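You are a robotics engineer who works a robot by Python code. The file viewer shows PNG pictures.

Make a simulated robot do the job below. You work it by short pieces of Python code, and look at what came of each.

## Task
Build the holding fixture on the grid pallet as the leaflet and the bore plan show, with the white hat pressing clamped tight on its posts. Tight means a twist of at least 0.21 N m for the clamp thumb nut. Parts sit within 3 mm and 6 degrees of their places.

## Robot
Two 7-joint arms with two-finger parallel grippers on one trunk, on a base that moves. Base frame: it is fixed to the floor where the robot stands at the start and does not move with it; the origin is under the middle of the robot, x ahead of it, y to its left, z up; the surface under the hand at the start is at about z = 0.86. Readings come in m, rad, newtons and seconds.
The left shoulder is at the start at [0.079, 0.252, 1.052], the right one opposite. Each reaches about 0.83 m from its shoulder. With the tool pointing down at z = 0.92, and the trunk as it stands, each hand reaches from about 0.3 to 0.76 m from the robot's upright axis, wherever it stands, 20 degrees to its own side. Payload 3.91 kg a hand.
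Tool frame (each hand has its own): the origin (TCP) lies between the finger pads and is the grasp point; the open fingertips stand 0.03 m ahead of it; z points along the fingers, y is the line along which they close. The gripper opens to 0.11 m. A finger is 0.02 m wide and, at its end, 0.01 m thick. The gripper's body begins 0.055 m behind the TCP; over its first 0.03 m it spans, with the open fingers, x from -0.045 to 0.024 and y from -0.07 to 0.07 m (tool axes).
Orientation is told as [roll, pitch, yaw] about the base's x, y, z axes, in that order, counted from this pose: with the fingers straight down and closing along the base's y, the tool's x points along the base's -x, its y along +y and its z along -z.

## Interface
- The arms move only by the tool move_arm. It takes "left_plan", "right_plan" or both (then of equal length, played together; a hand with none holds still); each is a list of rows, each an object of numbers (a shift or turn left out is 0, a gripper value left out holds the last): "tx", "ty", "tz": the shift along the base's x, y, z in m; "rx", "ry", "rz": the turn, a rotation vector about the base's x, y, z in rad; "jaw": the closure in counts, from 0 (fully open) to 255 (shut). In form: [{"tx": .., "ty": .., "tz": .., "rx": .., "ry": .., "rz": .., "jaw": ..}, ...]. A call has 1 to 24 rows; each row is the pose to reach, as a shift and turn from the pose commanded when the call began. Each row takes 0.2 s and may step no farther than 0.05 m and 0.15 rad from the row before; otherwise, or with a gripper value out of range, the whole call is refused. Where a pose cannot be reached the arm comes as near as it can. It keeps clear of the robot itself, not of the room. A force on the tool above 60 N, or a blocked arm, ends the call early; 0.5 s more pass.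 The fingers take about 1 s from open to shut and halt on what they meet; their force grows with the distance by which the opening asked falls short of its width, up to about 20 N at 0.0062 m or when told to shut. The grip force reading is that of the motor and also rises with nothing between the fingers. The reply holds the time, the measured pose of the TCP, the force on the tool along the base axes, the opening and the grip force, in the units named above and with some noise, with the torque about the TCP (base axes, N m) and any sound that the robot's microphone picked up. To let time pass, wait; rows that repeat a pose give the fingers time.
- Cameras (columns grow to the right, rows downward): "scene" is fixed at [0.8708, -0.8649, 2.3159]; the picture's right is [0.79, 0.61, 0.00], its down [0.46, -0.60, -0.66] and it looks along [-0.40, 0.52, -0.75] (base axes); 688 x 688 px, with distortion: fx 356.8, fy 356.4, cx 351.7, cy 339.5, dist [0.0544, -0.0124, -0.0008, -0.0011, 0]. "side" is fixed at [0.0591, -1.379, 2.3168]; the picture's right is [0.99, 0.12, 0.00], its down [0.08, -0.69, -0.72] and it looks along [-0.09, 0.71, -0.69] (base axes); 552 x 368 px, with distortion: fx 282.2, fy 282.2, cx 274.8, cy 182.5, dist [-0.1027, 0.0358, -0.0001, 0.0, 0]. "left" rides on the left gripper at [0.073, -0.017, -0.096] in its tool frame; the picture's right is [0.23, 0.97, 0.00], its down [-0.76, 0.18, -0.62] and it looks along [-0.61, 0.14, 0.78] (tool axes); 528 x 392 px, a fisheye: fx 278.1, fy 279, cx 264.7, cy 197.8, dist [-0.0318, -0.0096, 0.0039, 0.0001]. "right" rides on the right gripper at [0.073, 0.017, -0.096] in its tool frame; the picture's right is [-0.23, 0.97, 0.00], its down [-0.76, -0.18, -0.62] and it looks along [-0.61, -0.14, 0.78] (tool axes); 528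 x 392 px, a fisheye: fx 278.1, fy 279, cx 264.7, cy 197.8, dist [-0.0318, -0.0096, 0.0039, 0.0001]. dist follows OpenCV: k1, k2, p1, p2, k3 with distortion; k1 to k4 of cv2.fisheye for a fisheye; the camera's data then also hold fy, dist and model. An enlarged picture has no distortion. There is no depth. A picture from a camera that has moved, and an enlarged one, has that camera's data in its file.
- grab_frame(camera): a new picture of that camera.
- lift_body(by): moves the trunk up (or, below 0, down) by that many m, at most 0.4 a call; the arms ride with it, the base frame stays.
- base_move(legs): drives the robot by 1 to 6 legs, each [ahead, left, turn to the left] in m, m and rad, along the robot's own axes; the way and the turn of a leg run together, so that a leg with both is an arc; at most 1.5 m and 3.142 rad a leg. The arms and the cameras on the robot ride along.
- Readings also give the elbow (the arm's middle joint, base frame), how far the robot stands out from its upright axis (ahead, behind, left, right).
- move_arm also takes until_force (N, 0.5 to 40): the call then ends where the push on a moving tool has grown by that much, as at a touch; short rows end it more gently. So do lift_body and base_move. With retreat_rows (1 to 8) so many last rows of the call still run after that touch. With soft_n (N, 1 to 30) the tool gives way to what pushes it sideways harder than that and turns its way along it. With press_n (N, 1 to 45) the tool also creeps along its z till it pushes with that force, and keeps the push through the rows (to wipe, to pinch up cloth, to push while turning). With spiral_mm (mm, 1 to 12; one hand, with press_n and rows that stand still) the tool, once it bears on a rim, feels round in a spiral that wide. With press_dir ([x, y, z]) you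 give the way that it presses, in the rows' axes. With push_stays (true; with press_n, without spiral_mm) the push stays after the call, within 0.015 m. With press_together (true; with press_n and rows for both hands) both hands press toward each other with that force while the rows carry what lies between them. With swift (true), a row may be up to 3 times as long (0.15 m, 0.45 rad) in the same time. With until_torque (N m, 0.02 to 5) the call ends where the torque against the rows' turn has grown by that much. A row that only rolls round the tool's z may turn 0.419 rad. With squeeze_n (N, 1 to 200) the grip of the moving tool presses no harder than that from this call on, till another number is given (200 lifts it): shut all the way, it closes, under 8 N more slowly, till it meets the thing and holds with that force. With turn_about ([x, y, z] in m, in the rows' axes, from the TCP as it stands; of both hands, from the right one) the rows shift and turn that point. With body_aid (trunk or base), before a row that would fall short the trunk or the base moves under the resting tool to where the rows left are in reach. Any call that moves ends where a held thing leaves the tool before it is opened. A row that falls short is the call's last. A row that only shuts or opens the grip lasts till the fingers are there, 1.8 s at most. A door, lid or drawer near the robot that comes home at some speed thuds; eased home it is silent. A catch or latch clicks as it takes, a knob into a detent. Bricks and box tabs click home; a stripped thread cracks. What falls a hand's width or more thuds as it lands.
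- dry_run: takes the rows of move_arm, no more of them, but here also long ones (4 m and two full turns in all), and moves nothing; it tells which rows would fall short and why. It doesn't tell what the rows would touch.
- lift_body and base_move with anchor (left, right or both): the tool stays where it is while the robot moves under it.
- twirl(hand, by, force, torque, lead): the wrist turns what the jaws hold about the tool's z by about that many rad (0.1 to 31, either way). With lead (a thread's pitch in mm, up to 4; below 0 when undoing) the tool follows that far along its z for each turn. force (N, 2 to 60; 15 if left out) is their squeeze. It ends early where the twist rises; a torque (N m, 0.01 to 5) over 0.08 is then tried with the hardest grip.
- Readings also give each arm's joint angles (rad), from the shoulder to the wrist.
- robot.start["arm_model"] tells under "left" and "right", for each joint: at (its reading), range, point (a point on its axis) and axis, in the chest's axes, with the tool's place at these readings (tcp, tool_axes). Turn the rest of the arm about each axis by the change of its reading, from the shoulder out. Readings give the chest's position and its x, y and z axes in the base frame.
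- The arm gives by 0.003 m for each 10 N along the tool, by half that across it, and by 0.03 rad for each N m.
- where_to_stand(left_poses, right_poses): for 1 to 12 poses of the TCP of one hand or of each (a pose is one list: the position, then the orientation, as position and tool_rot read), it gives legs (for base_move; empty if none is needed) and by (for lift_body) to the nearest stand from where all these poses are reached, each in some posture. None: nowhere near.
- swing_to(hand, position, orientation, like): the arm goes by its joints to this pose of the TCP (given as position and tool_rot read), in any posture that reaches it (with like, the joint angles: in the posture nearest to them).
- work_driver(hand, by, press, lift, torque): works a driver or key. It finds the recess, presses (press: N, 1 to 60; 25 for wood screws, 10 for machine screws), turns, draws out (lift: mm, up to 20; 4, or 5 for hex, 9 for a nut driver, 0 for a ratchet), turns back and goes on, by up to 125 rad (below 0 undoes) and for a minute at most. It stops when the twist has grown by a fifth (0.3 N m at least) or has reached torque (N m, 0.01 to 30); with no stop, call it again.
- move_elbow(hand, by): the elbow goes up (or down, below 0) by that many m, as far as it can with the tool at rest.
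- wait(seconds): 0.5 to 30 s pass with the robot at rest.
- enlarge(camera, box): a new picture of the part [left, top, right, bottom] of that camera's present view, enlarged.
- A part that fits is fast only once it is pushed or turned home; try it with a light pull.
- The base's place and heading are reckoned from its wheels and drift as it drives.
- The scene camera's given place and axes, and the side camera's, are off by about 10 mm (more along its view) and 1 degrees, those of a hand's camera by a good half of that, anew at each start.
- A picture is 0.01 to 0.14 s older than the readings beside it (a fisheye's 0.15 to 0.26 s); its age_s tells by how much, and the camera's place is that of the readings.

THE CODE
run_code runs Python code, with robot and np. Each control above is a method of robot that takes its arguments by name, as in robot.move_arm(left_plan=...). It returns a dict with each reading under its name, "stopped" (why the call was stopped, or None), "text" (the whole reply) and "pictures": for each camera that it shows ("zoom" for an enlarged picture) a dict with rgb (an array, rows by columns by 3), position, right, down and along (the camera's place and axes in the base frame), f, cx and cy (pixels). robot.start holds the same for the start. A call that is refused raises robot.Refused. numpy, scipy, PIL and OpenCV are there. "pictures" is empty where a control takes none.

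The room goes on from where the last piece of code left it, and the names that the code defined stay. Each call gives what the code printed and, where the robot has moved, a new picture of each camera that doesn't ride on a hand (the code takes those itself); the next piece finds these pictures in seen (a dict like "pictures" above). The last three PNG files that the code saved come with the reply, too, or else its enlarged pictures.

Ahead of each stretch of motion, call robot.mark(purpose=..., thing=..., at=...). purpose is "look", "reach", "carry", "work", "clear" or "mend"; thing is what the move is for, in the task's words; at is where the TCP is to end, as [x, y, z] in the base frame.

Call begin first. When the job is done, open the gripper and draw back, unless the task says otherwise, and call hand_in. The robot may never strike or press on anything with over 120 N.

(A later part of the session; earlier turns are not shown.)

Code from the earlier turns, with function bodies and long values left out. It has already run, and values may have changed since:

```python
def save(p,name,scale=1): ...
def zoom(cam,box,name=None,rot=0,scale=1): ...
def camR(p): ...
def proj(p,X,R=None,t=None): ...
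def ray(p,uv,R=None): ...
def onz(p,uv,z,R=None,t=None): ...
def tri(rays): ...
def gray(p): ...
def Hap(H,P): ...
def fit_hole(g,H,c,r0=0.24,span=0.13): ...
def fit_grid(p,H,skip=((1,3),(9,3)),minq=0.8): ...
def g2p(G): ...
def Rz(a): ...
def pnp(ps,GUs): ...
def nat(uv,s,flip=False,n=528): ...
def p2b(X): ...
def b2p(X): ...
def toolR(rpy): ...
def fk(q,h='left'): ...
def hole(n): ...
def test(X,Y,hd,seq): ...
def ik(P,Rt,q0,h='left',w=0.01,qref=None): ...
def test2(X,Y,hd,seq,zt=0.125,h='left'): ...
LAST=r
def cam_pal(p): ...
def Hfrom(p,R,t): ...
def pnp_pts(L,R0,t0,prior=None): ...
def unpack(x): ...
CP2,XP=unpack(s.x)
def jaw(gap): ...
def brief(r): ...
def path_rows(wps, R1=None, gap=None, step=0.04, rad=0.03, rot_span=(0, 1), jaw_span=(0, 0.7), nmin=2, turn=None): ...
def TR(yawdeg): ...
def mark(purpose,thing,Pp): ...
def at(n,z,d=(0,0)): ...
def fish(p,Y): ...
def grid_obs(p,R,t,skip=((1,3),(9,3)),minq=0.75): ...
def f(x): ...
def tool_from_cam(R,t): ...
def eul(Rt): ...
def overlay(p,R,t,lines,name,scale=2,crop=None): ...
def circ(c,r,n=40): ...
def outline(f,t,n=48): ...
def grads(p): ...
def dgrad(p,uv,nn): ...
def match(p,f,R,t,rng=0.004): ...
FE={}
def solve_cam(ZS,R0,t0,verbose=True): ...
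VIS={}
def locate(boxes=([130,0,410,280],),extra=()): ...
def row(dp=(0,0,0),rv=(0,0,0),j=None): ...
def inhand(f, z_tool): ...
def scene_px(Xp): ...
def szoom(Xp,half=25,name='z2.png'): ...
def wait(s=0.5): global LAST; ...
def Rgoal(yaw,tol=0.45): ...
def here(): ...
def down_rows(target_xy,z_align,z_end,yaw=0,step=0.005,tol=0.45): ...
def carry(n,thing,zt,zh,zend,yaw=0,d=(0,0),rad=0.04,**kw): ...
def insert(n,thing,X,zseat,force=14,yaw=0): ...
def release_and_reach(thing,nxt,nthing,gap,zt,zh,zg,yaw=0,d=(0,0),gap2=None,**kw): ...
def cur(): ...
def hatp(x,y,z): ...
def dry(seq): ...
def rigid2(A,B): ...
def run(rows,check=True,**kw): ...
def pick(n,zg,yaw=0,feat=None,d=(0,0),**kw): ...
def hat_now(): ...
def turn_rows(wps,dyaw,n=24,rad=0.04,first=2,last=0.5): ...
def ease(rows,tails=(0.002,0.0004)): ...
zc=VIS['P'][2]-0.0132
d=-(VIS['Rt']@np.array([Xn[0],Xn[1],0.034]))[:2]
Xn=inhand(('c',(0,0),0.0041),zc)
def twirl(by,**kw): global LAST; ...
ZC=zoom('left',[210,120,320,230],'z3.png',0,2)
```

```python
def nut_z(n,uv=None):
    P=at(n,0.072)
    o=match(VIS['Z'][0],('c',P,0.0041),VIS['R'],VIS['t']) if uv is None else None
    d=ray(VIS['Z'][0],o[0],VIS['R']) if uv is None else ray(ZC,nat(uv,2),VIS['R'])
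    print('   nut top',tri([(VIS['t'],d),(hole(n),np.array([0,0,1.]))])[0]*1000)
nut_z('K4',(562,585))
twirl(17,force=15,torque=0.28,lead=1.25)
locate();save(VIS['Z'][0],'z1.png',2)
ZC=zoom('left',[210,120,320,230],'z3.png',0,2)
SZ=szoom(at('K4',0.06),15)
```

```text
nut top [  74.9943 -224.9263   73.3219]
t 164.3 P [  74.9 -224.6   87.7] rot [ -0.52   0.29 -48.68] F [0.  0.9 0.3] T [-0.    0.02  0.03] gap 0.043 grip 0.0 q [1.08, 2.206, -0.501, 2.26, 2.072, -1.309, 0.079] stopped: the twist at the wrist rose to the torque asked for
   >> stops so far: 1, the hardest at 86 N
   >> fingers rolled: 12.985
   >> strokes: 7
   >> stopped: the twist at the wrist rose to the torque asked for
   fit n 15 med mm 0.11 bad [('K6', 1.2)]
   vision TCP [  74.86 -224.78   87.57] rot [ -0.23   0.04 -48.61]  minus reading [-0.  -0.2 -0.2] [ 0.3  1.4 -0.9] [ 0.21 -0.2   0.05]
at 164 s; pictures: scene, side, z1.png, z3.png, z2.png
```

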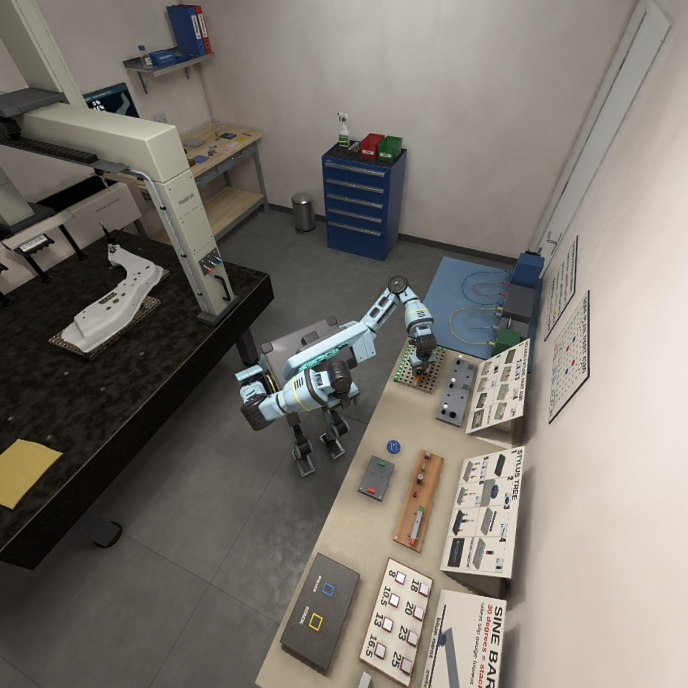

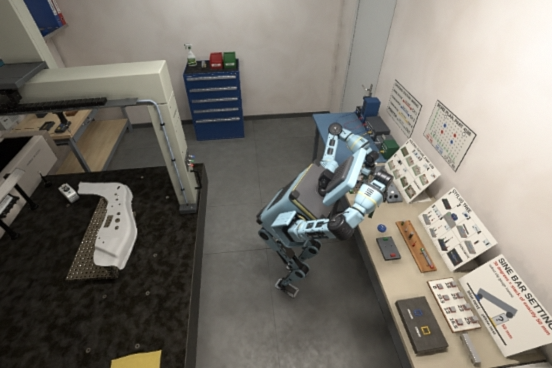

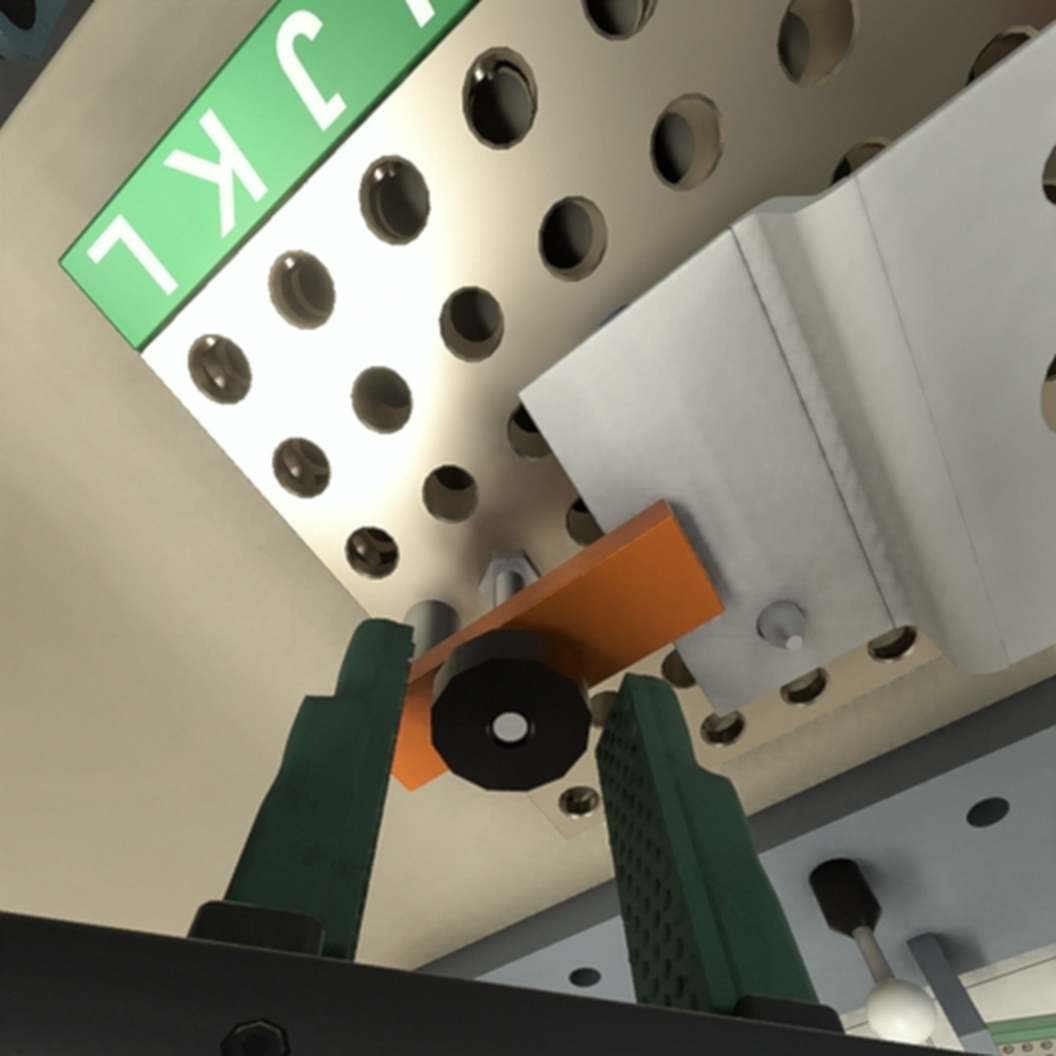

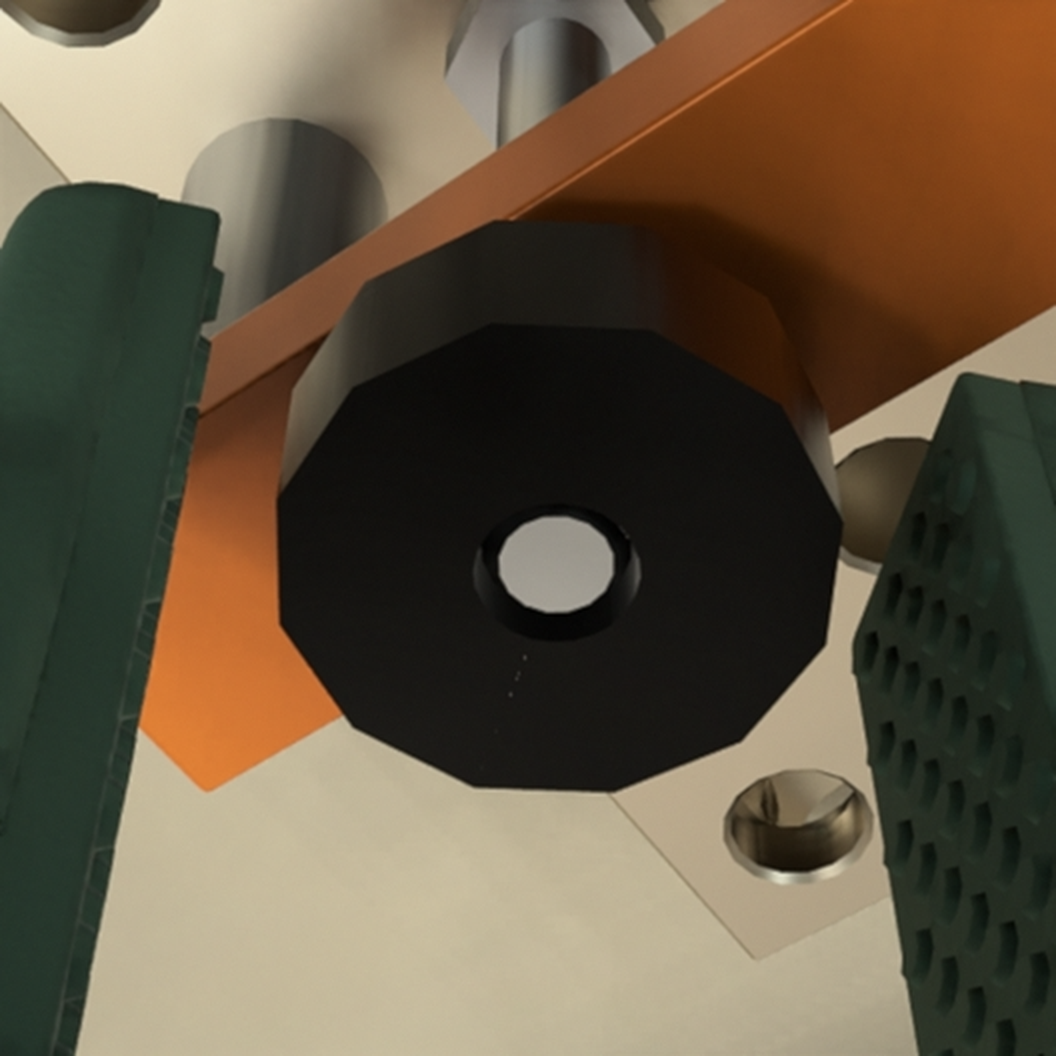

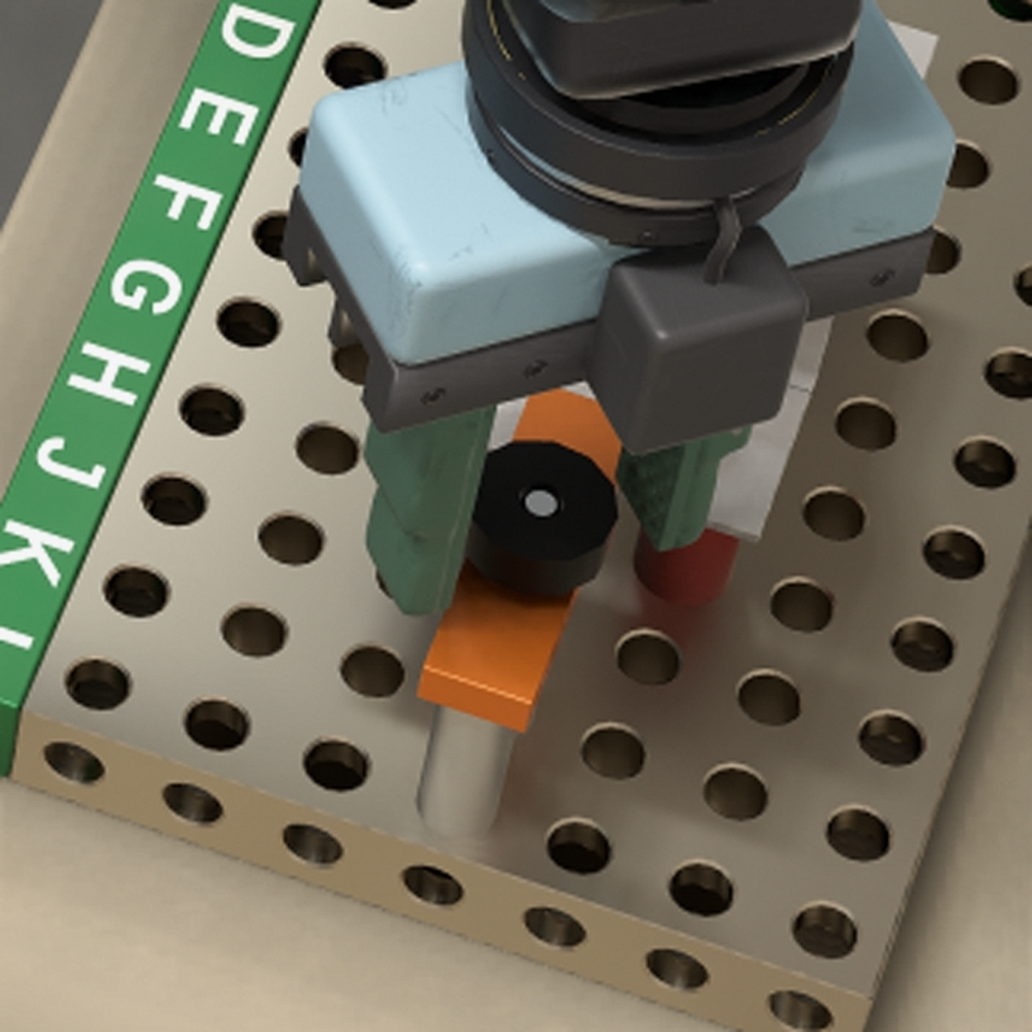

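```python
def nut_angle(p,R,t,n,z):
    g=np.sqrt(np.asarray(p['rgb']).astype(float).mean(2));best=[]
    c=at(n,z);p.pop('_g',None)
    for a in np.arange(0,30,0.25):
        sc=-1
        for dz in (-0.0005,0,0.0005):
            th=np.radians(a+30*np.arange(13));V=c+np.c_[0.015*np.cos(th),0.015*np.sin(th),0*th+dz];uv=proj(p,V,R,t)
            e=np.diff(uv,axis=0);nn=np.c_[e[:,1],-e[:,0]];nn/=np.linalg.norm(nn,axis=1)[:,None]
            u=np.linspace(0.1,0.9,12);off=np.arange(-5,5.1,0.5)
            P=uv[:-1,None,None]+e[:,None,None]*u[None,None,:,None]+nn[:,None,None]*off[None,:,None,None]
            sc=max(sc,np.log(1+dgrad(p,P,nn[:,None,None]).mean(2).max(1)).sum())
        best.append(sc)
    return np.arange(0,30,0.25)[int(np.argmax(best))]
nut_z('K4',(557,572))
print('nut angle',nut_angle(ZC,VIS['R'],VIS['t'],'K4',0.0705))
mark('work','clamp thumb nut',at('K4',0.088))
run([row(j=255)],check=False,squeeze_n=200)
run([row(rv=[0,0,-0.01]),row(rv=[0,0,-0.02]),row(rv=[0,0,-0.028])],check=False)
```

```text
nut top [  74.9893 -225.0156   69.9786]
nut angle 7.25
t 165.2 P [  74.8 -224.6   87.7] rot [ -0.52   0.29 -48.56] F [ 0.3  0.2 -0.3] T [-0.01  0.01  0.04] gap 0.0278 grip 20.1 q [1.08, 2.206, -0.501, 2.26, 2.072, -1.309, 0.079] stopped: None
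   >> left joints allow a turn about the tool's z of: [3.142, -3.142]
   >> stops so far: 1, the hardest at 86 N
t 166.0 P [  74.8 -224.6   87.7] rot [ -0.52   0.34 -49.37] F [-0.8 -1.   0.3] T [0.04 0.   0.42] gap 0.0278 grip 19.7 q [1.082, 2.204, -0.501, 2.26, 2.07, -1.312, 0.066] stopped: None
   >> left joints allow a turn about the tool's z of: [3.142, -3.142]
   >> stops so far: 1, the hardest at 86 N
at 166 s; pictures: scene, side
```

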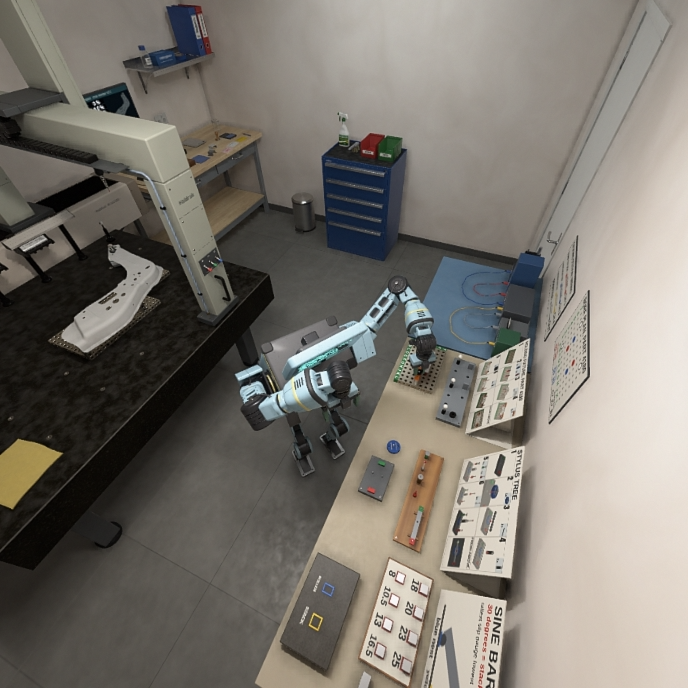

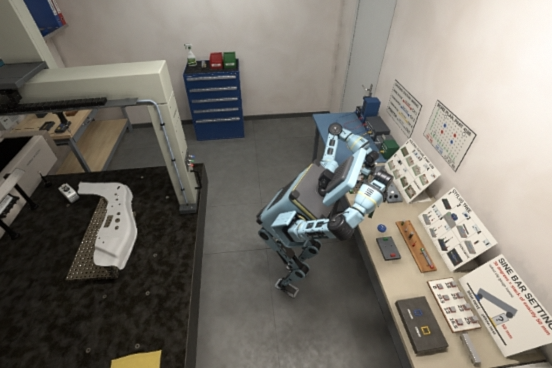

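```python
locate()
release_and_reach('clamp thumb nut','n2','clamp thumb nut',0.045,0.125,0.055,0.0305,yaw=-21.3,rot_span=(0.13,0.8))
SZ=szoom(at('F4',0.04),15)
```

```text
fit n 15 med mm 0.10 bad []
   vision TCP [  74.8  -224.9    87.55] rot [ -0.18   0.07 -49.04]  minus reading [ 0.  -0.3 -0.2] [-0.6 -1.  -0.3] [ 0.28 -0.25  0.34]
t 166.6 P [  74.8 -224.6   87.7] rot [ -0.46   0.17 -50.34] F [-0.  -0.9  0.1] T [ 0.01 -0.01  0.  ] gap 0.0446 grip 0.1 q [1.084, 2.201, -0.501, 2.262, 2.068, -1.316, 0.051] stopped: None
   >> left joints allow a turn about the tool's z of: [3.142, -3.142]
   >> stops so far: 1, the hardest at 86 N
t 169.3 P [ 276.5 -351.8   55.6] rot [ -0.57   0.23 -22.55] F [0.8 0.6 0.5] T [0.02 0.   0.  ] gap 0.0446 grip 0.1 q [-0.11, 2.297, 0.344, 1.443, 2.22, -1.236, 0.36] stopped: None
   >> left joints allow a turn about the tool's z of: [3.491, -2.793]
   >> stops so far: 1, the hardest at 86 N
   fit n 3 med mm 0.05 bad []
   vision TCP [ 276.87 -351.73   55.18] rot [ -0.53   0.23 -22.53]  minus reading [ 0.3  0.  -0.5] [ 0.3 -1.1  0.6] [-0.    0.   -0.01]
at 169 s; pictures: scene, side, z1.png, z2.png
```

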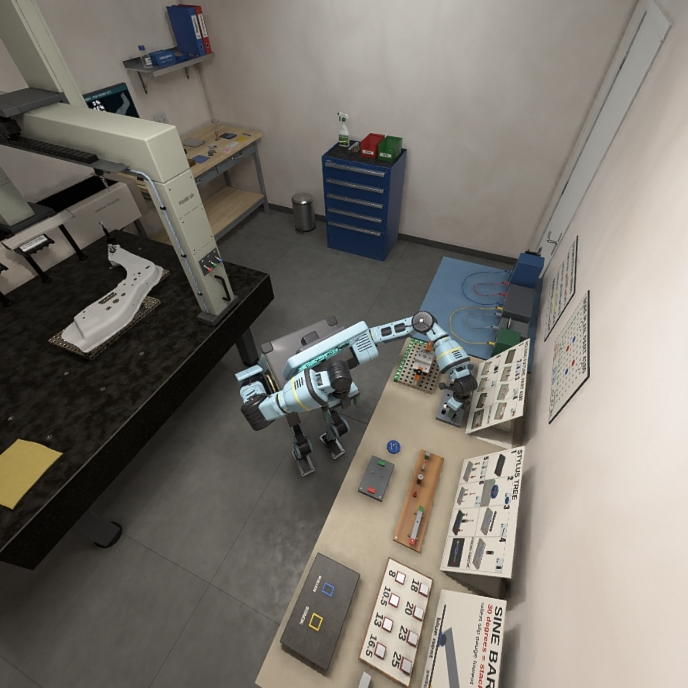

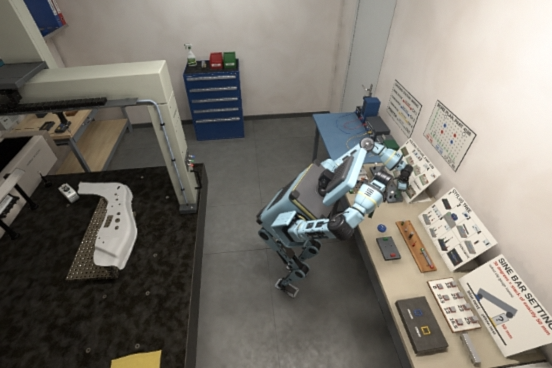

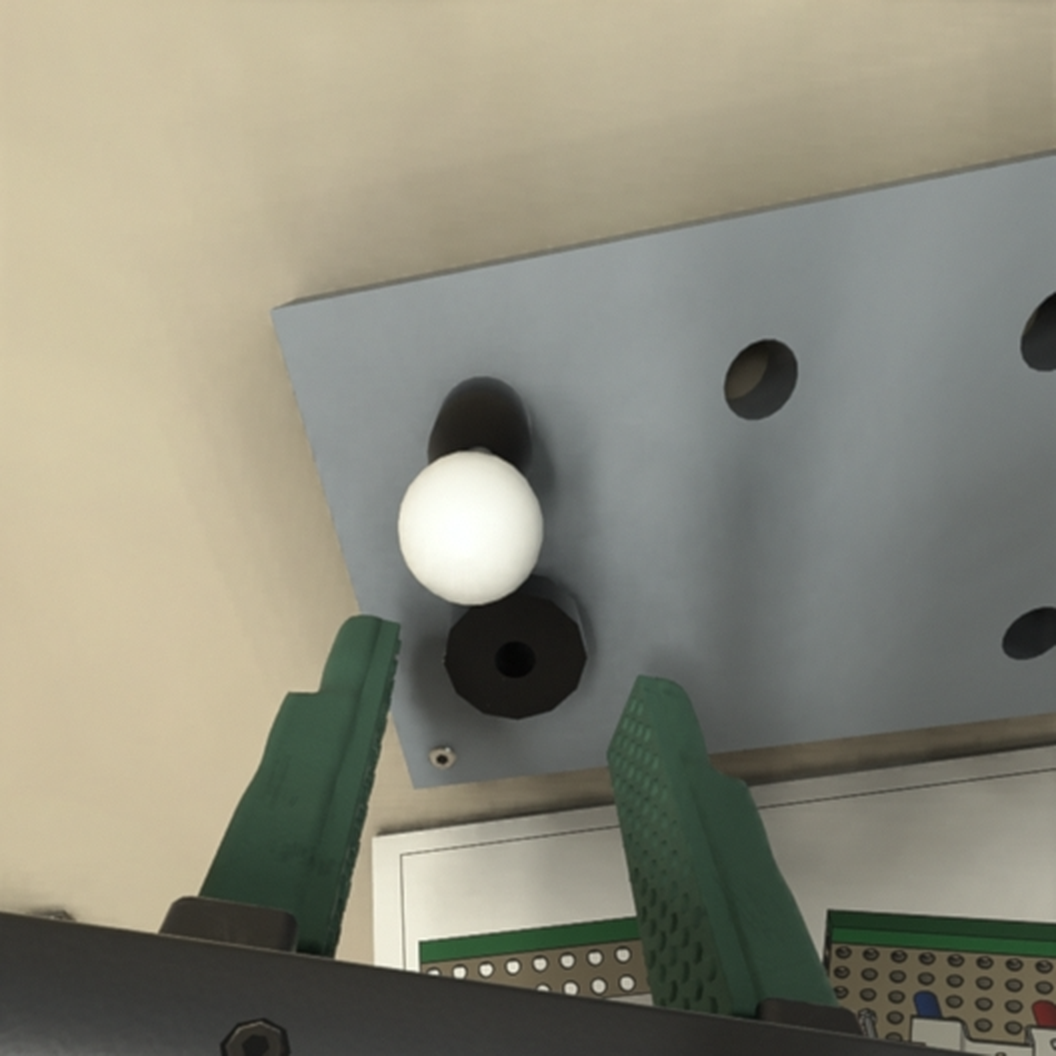

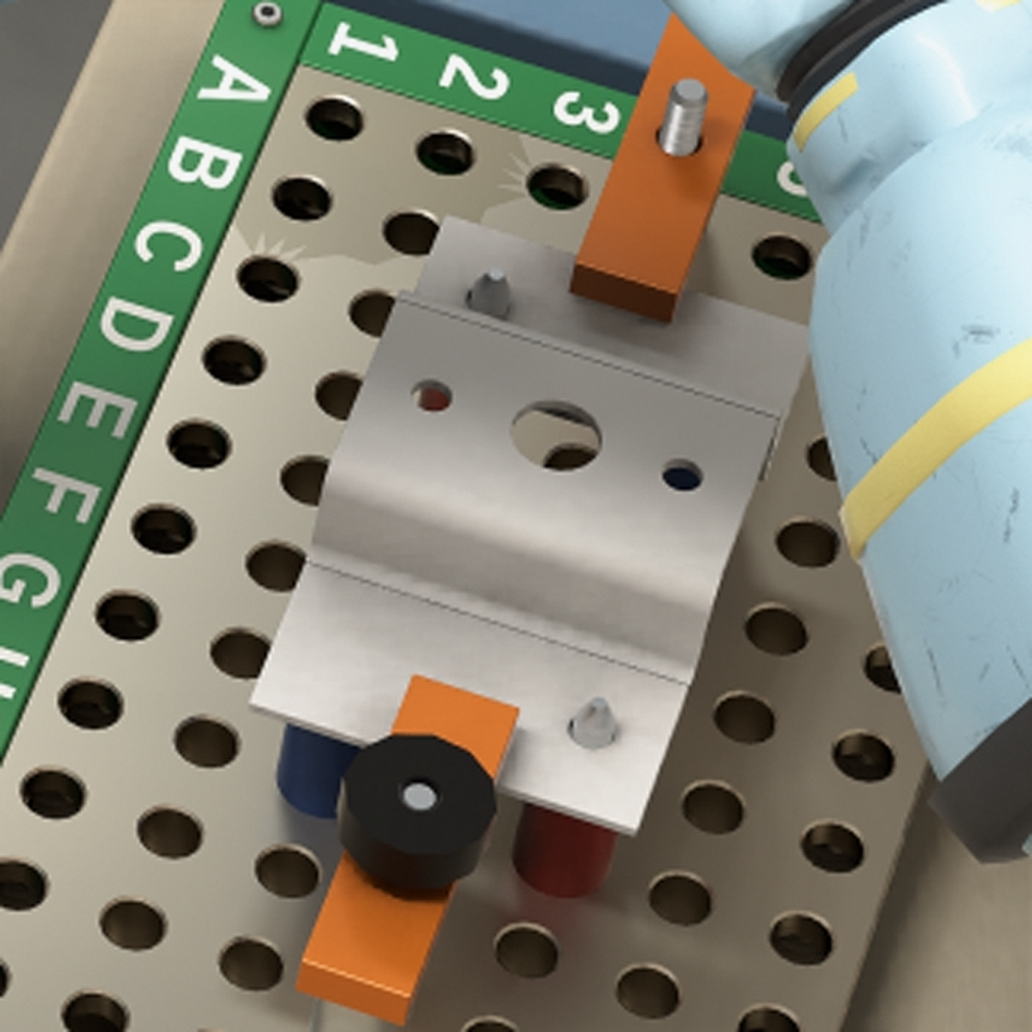

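```python
pick('n2',0.0305,yaw=-21.3)
FE.pop('n2');locate();zc=VIS['P'][2]-0.0132
Xn=inhand(('c',(0,0),0.0041),zc)
assert 0.025<LAST['left_finger_gap']<0.032
carry('B4','clamp thumb nut',0.135,0.111,0.104,yaw=-21.3,rad=0.03)
Xn=inhand(('c',(0,0),0.0041),zc)
SZ=szoom(at('B4',0.06),15)
ZC=zoom('left',[210,120,320,230],'z3.png',0,2)
```

```text
t 170.7 P [ 275.9 -350.6   31.5] rot [ -0.23  -0.17 -22.09] F [-0.3  0.8  0.5] T [-0.07 -0.02 -0.03] gap 0.0446 grip 0.1 q [-0.143, 2.288, 0.335, 1.47, 2.194, -1.176, 0.386] stopped: None
   >> left joints allow a turn about the tool's z of: [3.491, -2.793]
   >> stops so far: 1, the hardest at 86 N
   fit n 3 med mm 0.07 bad []
   vision TCP [ 275.71 -350.09   33.33] rot [ -0.22  -0.18 -22.05]  minus reading [-0.2  0.5  1.8] [-0.8 -0.1  3.3] [ 0.    0.   -0.01]
t 171.5 P [ 276.  -350.7   31.6] rot [  0.06   0.11 -21.75] F [-0.8 -0.5 -0.2] T [0.   0.02 0.  ] gap 0.028 grip 20.5 q [-0.145, 2.292, 0.335, 1.466, 2.196, -1.18, 0.391] stopped: None
   >> left joints allow a turn about the tool's z of: [3.491, -2.793]
   >> stops so far: 1, the hardest at 86 N
   fit n 2 med mm 0.02 bad []
   vision TCP [ 275.72 -350.18   31.02] rot [  0.05   0.07 -21.72]  minus reading [-0.2  0.5 -0.6] [-1.1 -0.4  0.7] [ 0. -0. -0.]
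   in hand [-0.57 -0.05 17.82] q 1.0
t 175.0 P [ 75.  -26.4 110.6] rot [  0.06   0.11 -21.75] F [ 0.3  0.4 -0.3] T [ 0.01 -0.   -0.04] gap 0.028 grip 20.3 q [1.538, 2.377, -1.025, 1.951, 2.0, -1.504, -0.079] stopped: None
   >> left joints allow a turn about the tool's z of: [2.967, -3.142]
   >> stops so far: 1, the hardest at 86 N
   fit n 11 med mm 0.08 bad [('C3', 0.7)]
   vision TCP [ 75.15 -25.66 111.56] rot [  0.06   0.05 -21.81]  minus reading [0.2 0.8 0.9] [ 0.5 -1.   0.2] [ 0.01 -0.   -0.04]
   in hand [-0.6  -0.1  17.82] q 0.98
at 175 s; pictures: scene, side, z1.png, z2.png, z3.png
```

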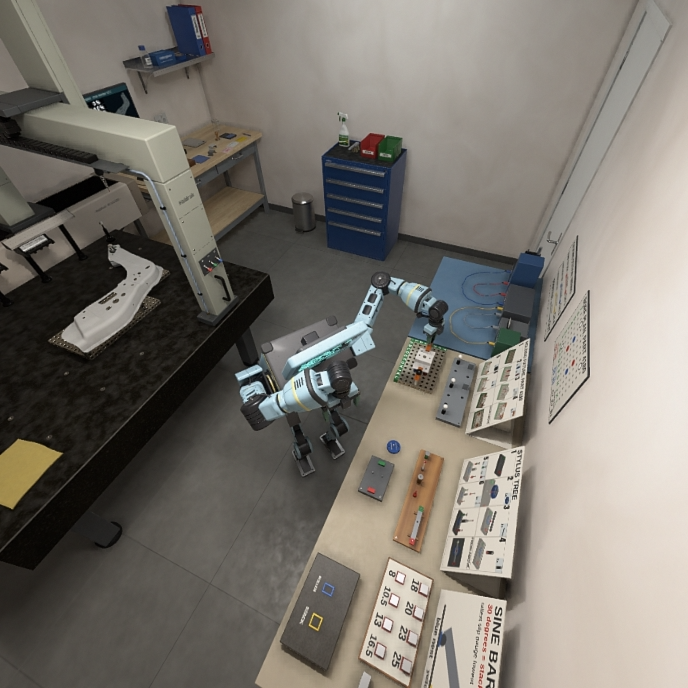

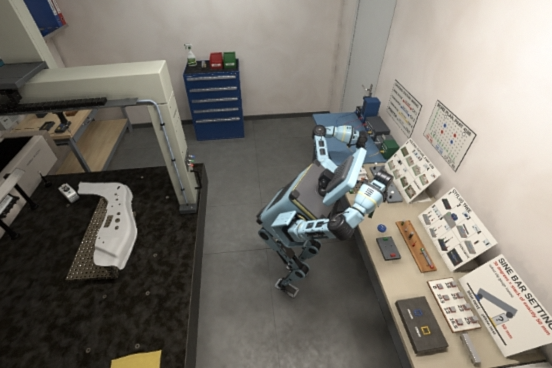

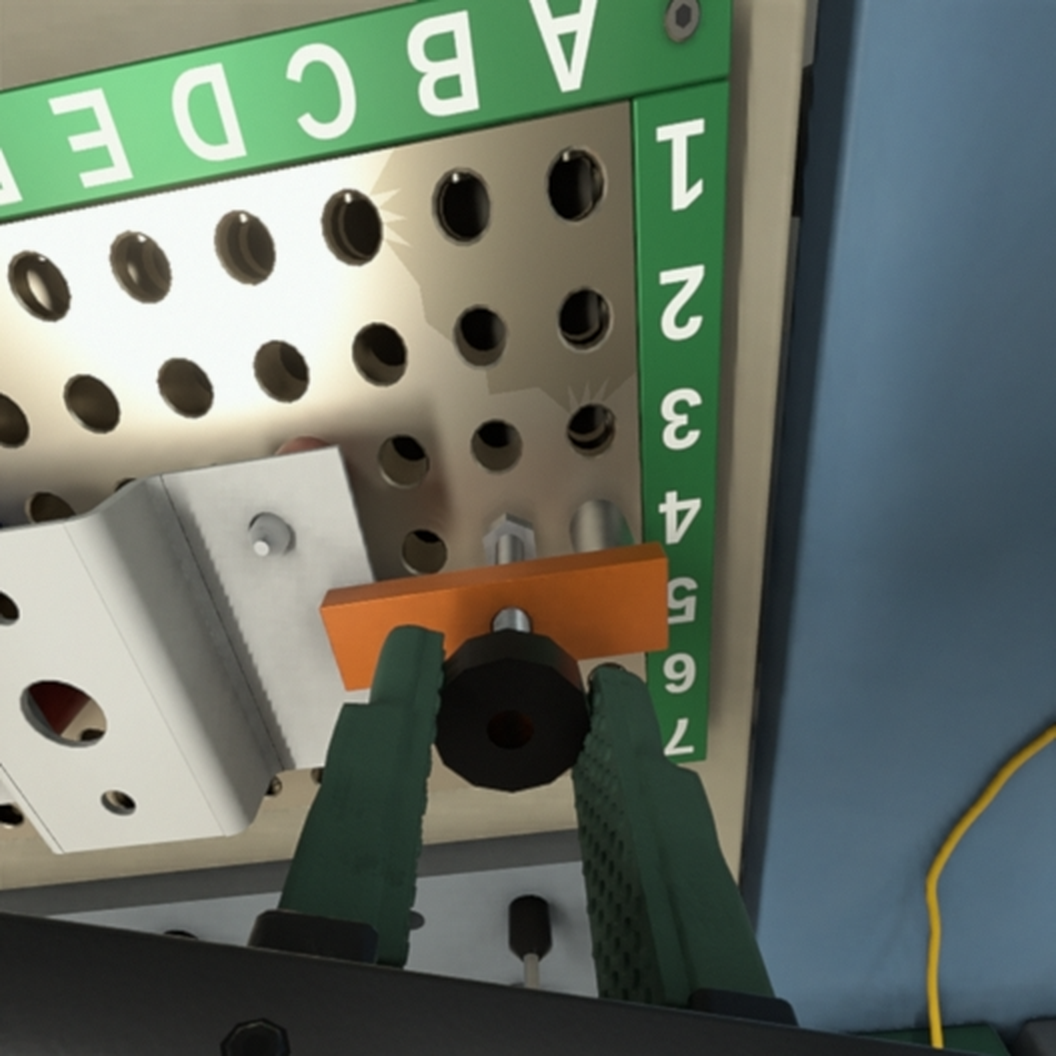

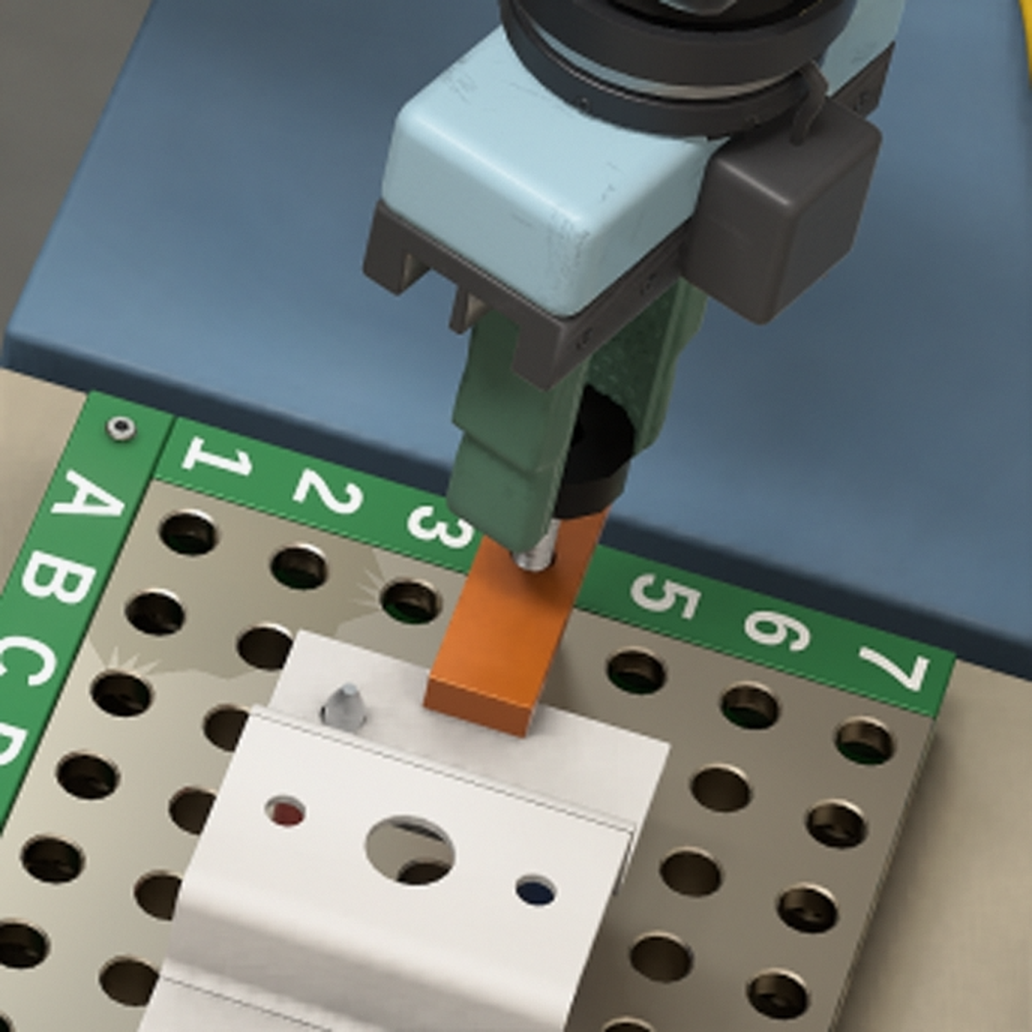

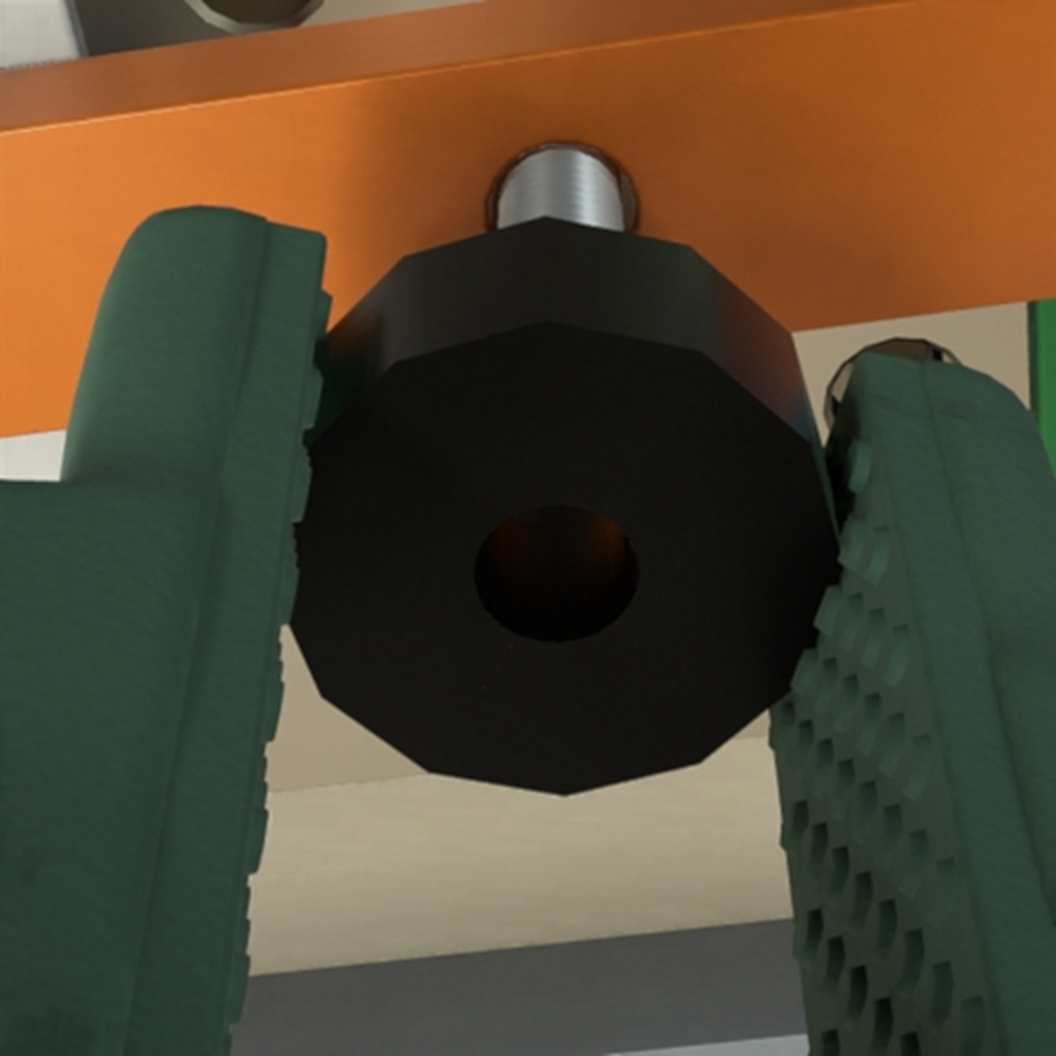

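```python
mark('work','clamp thumb nut',at('B4',0.088))
d=-(VIS['Rt']@np.array([Xn[0]*0.7,Xn[1]*0.7,0.034]))[:2]
run(down_rows(at('B4',0,d),0.108,0.087,-21.7,step=0.002),until_force=4)
locate();Xn=inhand(('c',(0,0),0.0041),zc);print('nut top',VIS['P'][2]-zc)
assert abs(VIS['P'][2]-zc-0.076)<0.0015
twirl(29,force=15,torque=0.29,lead=1.4)
locate();save(VIS['Z'][0],'z1.png',2)
ZC=zoom('left',[210,120,320,230],'z3.png',0,2)
SZ=szoom(at('B4',0.06),15)
```

```text
t 177.8 P [ 74.4 -25.5  94.3] rot [ -0.06  -0.06 -21.86] F [-0.  -0.5  0.3] T [ 0.   -0.02 -0.03] gap 0.0278 grip 20.1 q [1.546, 2.37, -1.072, 1.972, 1.976, -1.461, -0.073] stopped: stopped in row 12 (left hand): the force on the tool changed by as much as was asked; the commanded pose now lies on the row's line, as far along as the tool got
   >> left joints allow a turn about the tool's z of: [2.967, -3.316]
   >> stops so far: 1, the hardest at 86 N
   >> stopped in row 12 (left hand): the force on the tool changed by as much as was asked; the commanded pose now lies on the row's line, as far along as the tool got
   fit n 11 med mm 0.11 bad []
   vision TCP [ 74.77 -24.72  93.5 ] rot [  0.04  -0.08 -21.81]  minus reading [ 0.4  0.7 -0.8] [-0.8  0.2 -0.7] [ 0.04 -0.02 -0.01]
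   in hand [-0.16 -0.27 17.82] q 0.83
nut top 0.07567522442299462
t 239.9 P [ 74.1 -25.1  87.8] rot [ 0.17  0.23 -9.77] F [ 0.1 -0.6  0. ] T [ 0.02 -0.   -0.01] gap 0.0434 grip 0.0 q [1.283, 2.471, -1.077, 1.979, 2.133, -1.236, 0.03] stopped: the twist at the wrist rose to the torque asked for
   >> stops so far: 1, the hardest at 86 N
   >> fingers rolled: 25.848
   >> strokes: 11
   >> stopped: the twist at the wrist rose to the torque asked for
   fit n 12 med mm 0.18 bad [('C3', 0.7)]
   vision TCP [ 74.91 -24.9   87.62] rot [ 0.18  0.11 -9.74]  minus reading [ 0.8  0.2 -0.2] [-1.2 -1.  -1. ] [ 0.04 -0.03  0.  ]
at 240 s; pictures: scene, side, z1.png, z3.png, z2.png
```

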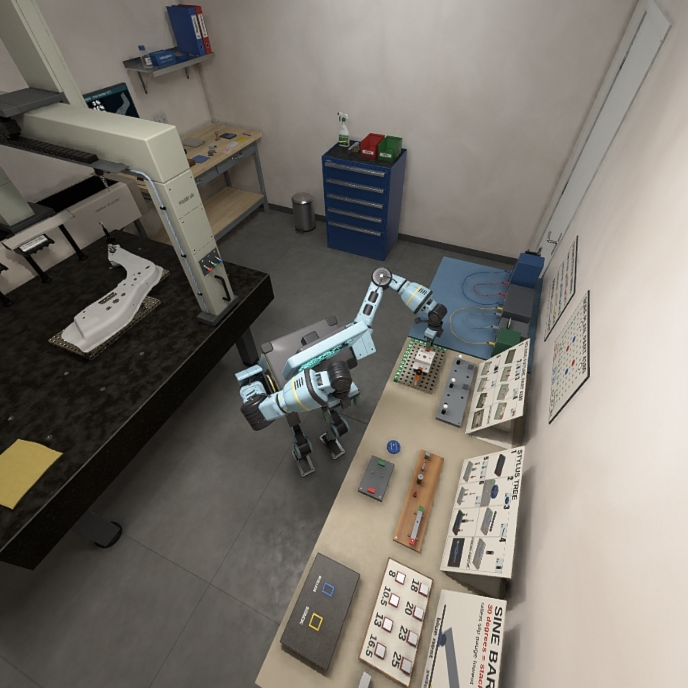

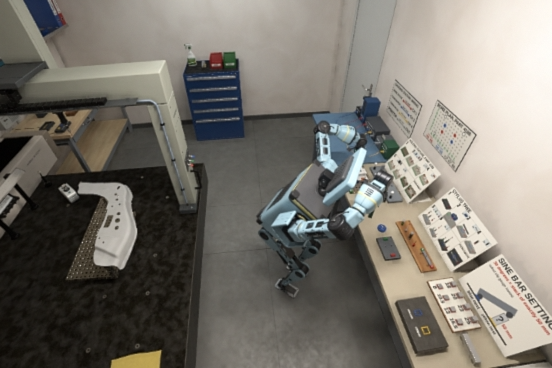

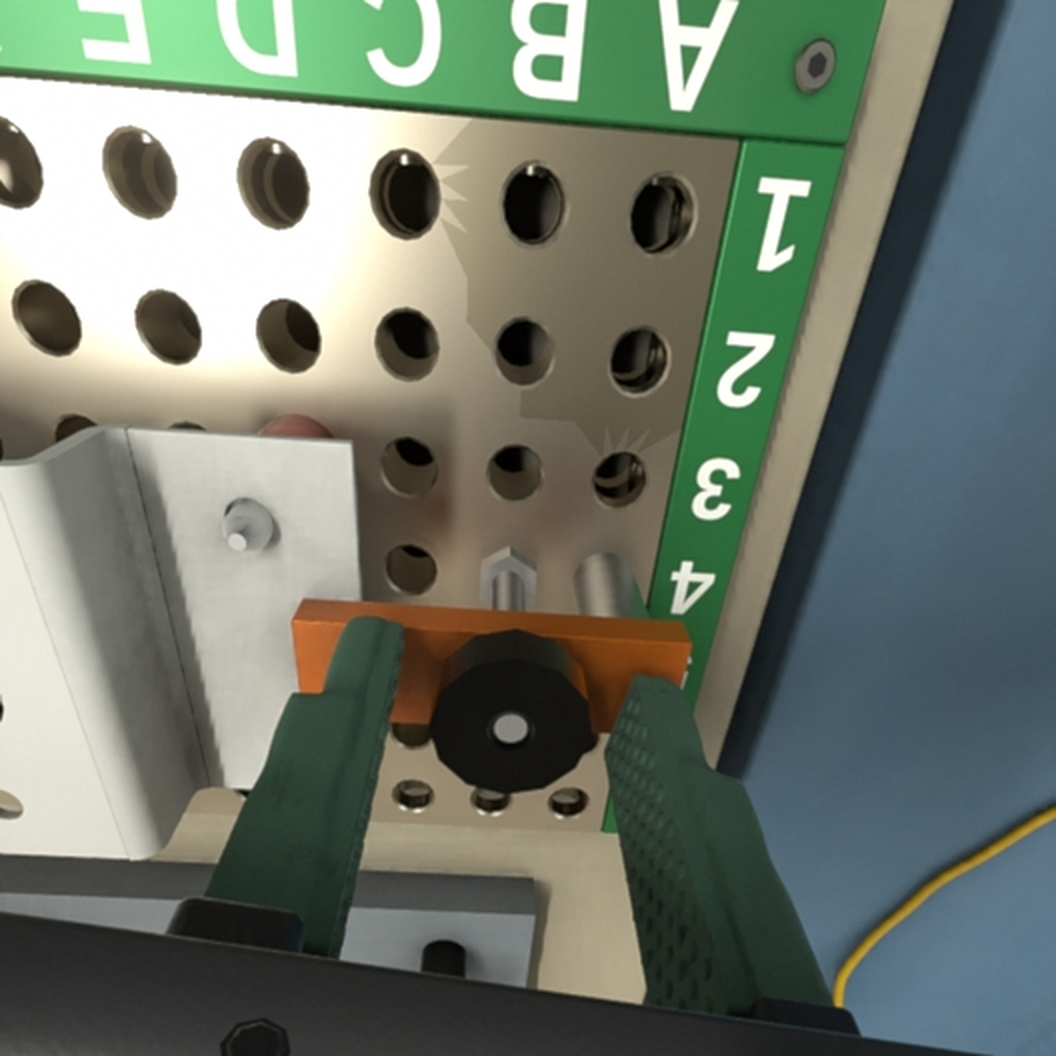

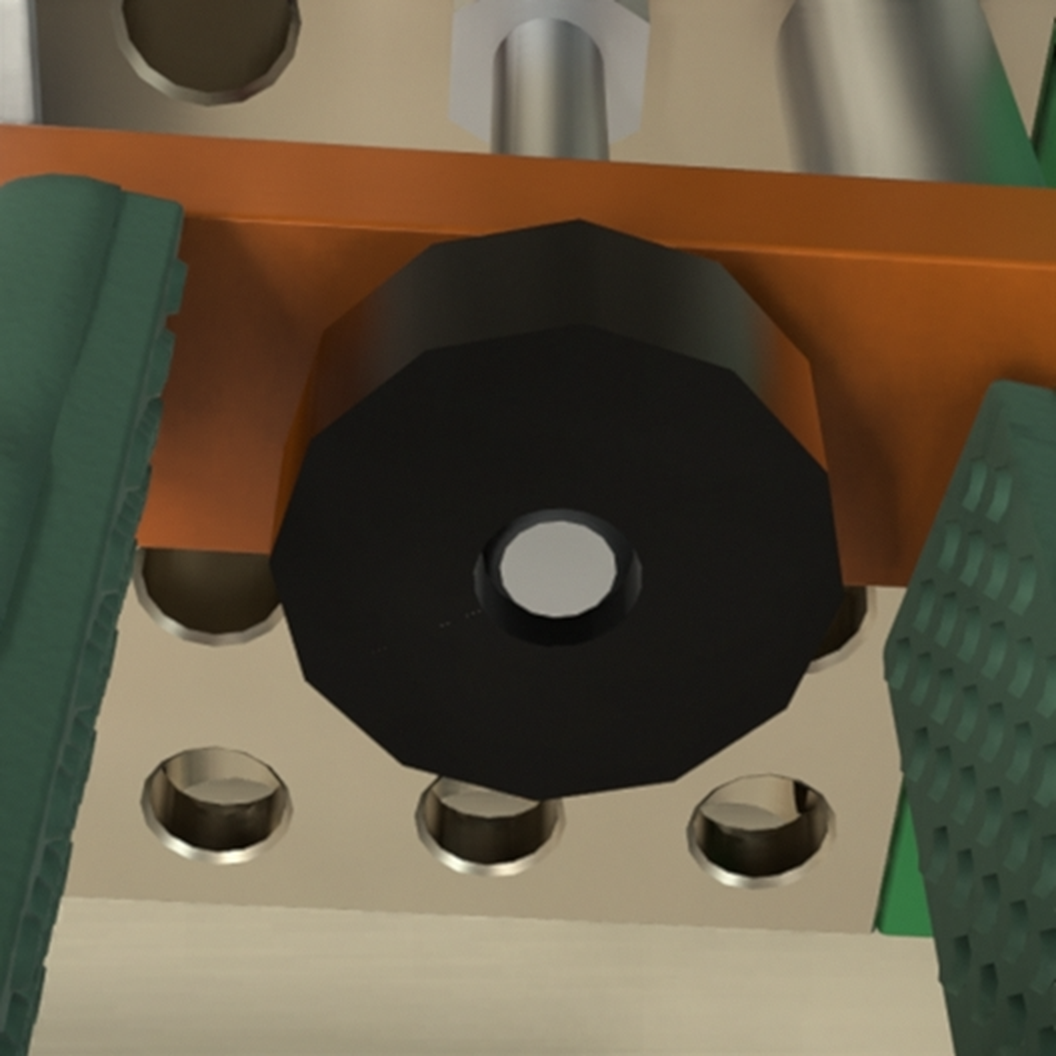

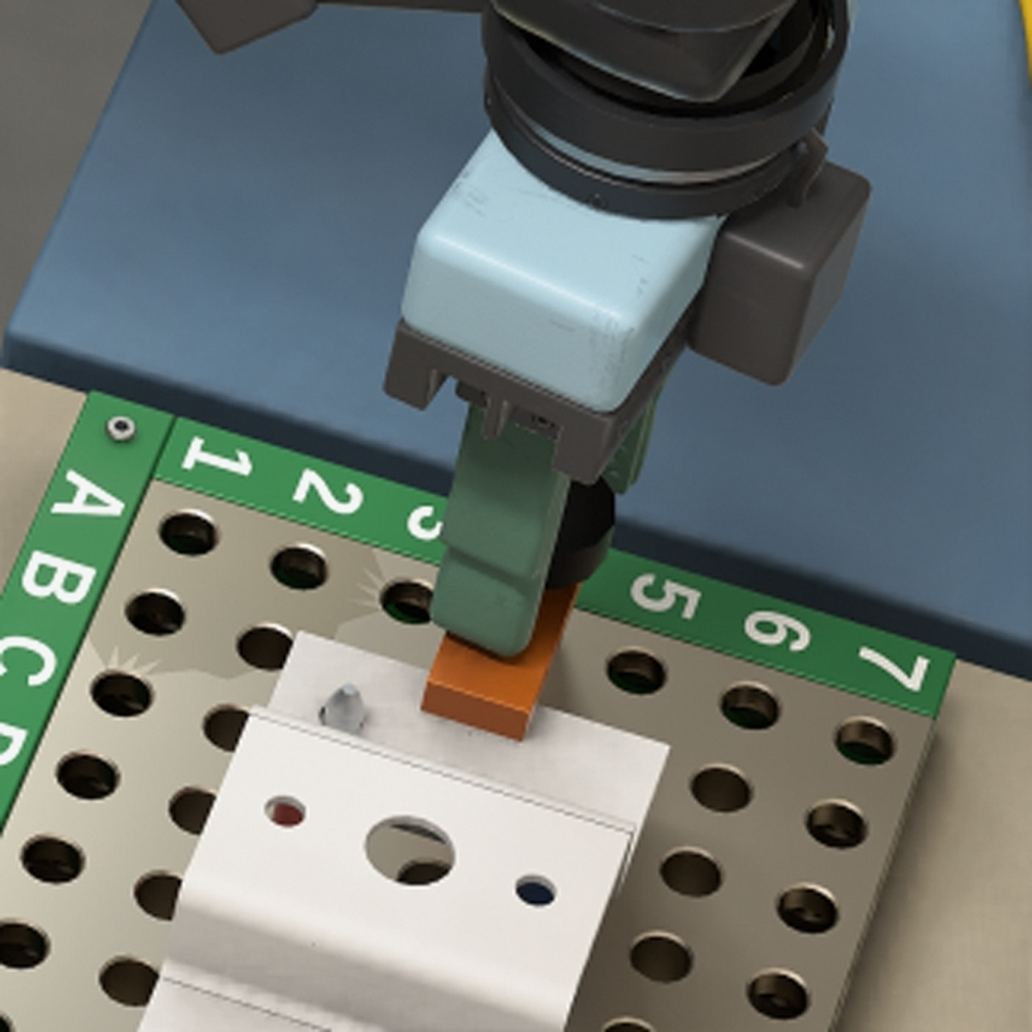

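```python
nut_z('B4',(558,577))
run([row(j=255)],check=False,squeeze_n=200)
run([row(rv=[0,0,-0.01]),row(rv=[0,0,-0.02]),row(rv=[0,0,-0.025])],check=False)
locate()
SN=szoom(at('ball2',0.02),35,'z2.png')
for n in ['ball1','ball2','ball3']:
    o=match(SN,FE[n],*CP2['S']);print(n,(onz(SN,o[0],0.0525,*CP2['S'])-XP[n])*1000,o[1])
```

```text
nut top [ 74.9938 -24.9312  70.7379]
t 240.5 P [ 74.1 -25.1  87.8] rot [ 0.17  0.23 -9.77] F [-0.6  0.6 -0.7] T [ 0.06 -0.01  0.  ] gap 0.0273 grip 20.3 q [1.283, 2.471, -1.077, 1.979, 2.133, -1.236, 0.03] stopped: None
   >> left joints allow a turn about the tool's z of: [3.142, -2.967]
   >> stops so far: 1, the hardest at 86 N
t 241.5 P [ 74.1 -25.1  87.8] rot [  0.11   0.29 -10.63] F [ 0.8 -0.3 -1.1] T [-0.07  0.08  0.34] gap 0.0273 grip 20.2 q [1.375, 2.433, -1.075, 1.979, 2.068, -1.312, 0.059] stopped: None
   >> left joints allow a turn about the tool's z of: [3.142, -3.142]
   >> stops so far: 1, the hardest at 86 N
   fit n 11 med mm 0.14 bad []
   vision TCP [ 75.38 -25.22  87.26] rot [  0.22   0.3  -10.55]  minus reading [ 1.3 -0.1 -0.6] [ 0.3 -0.2 -0.1] [ 0.02 -0.02  0.15]
ball1 [ 0.0501 -0.4649 -0.0226] 0.5
ball2 [ 0.1248 -0.3949  0.1629] 0.9583333333333334
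ball3 [ 0.0803 -0.3469  0.2037] 0.9791666666666666
at 241 s; pictures: scene, side, z2.png
```

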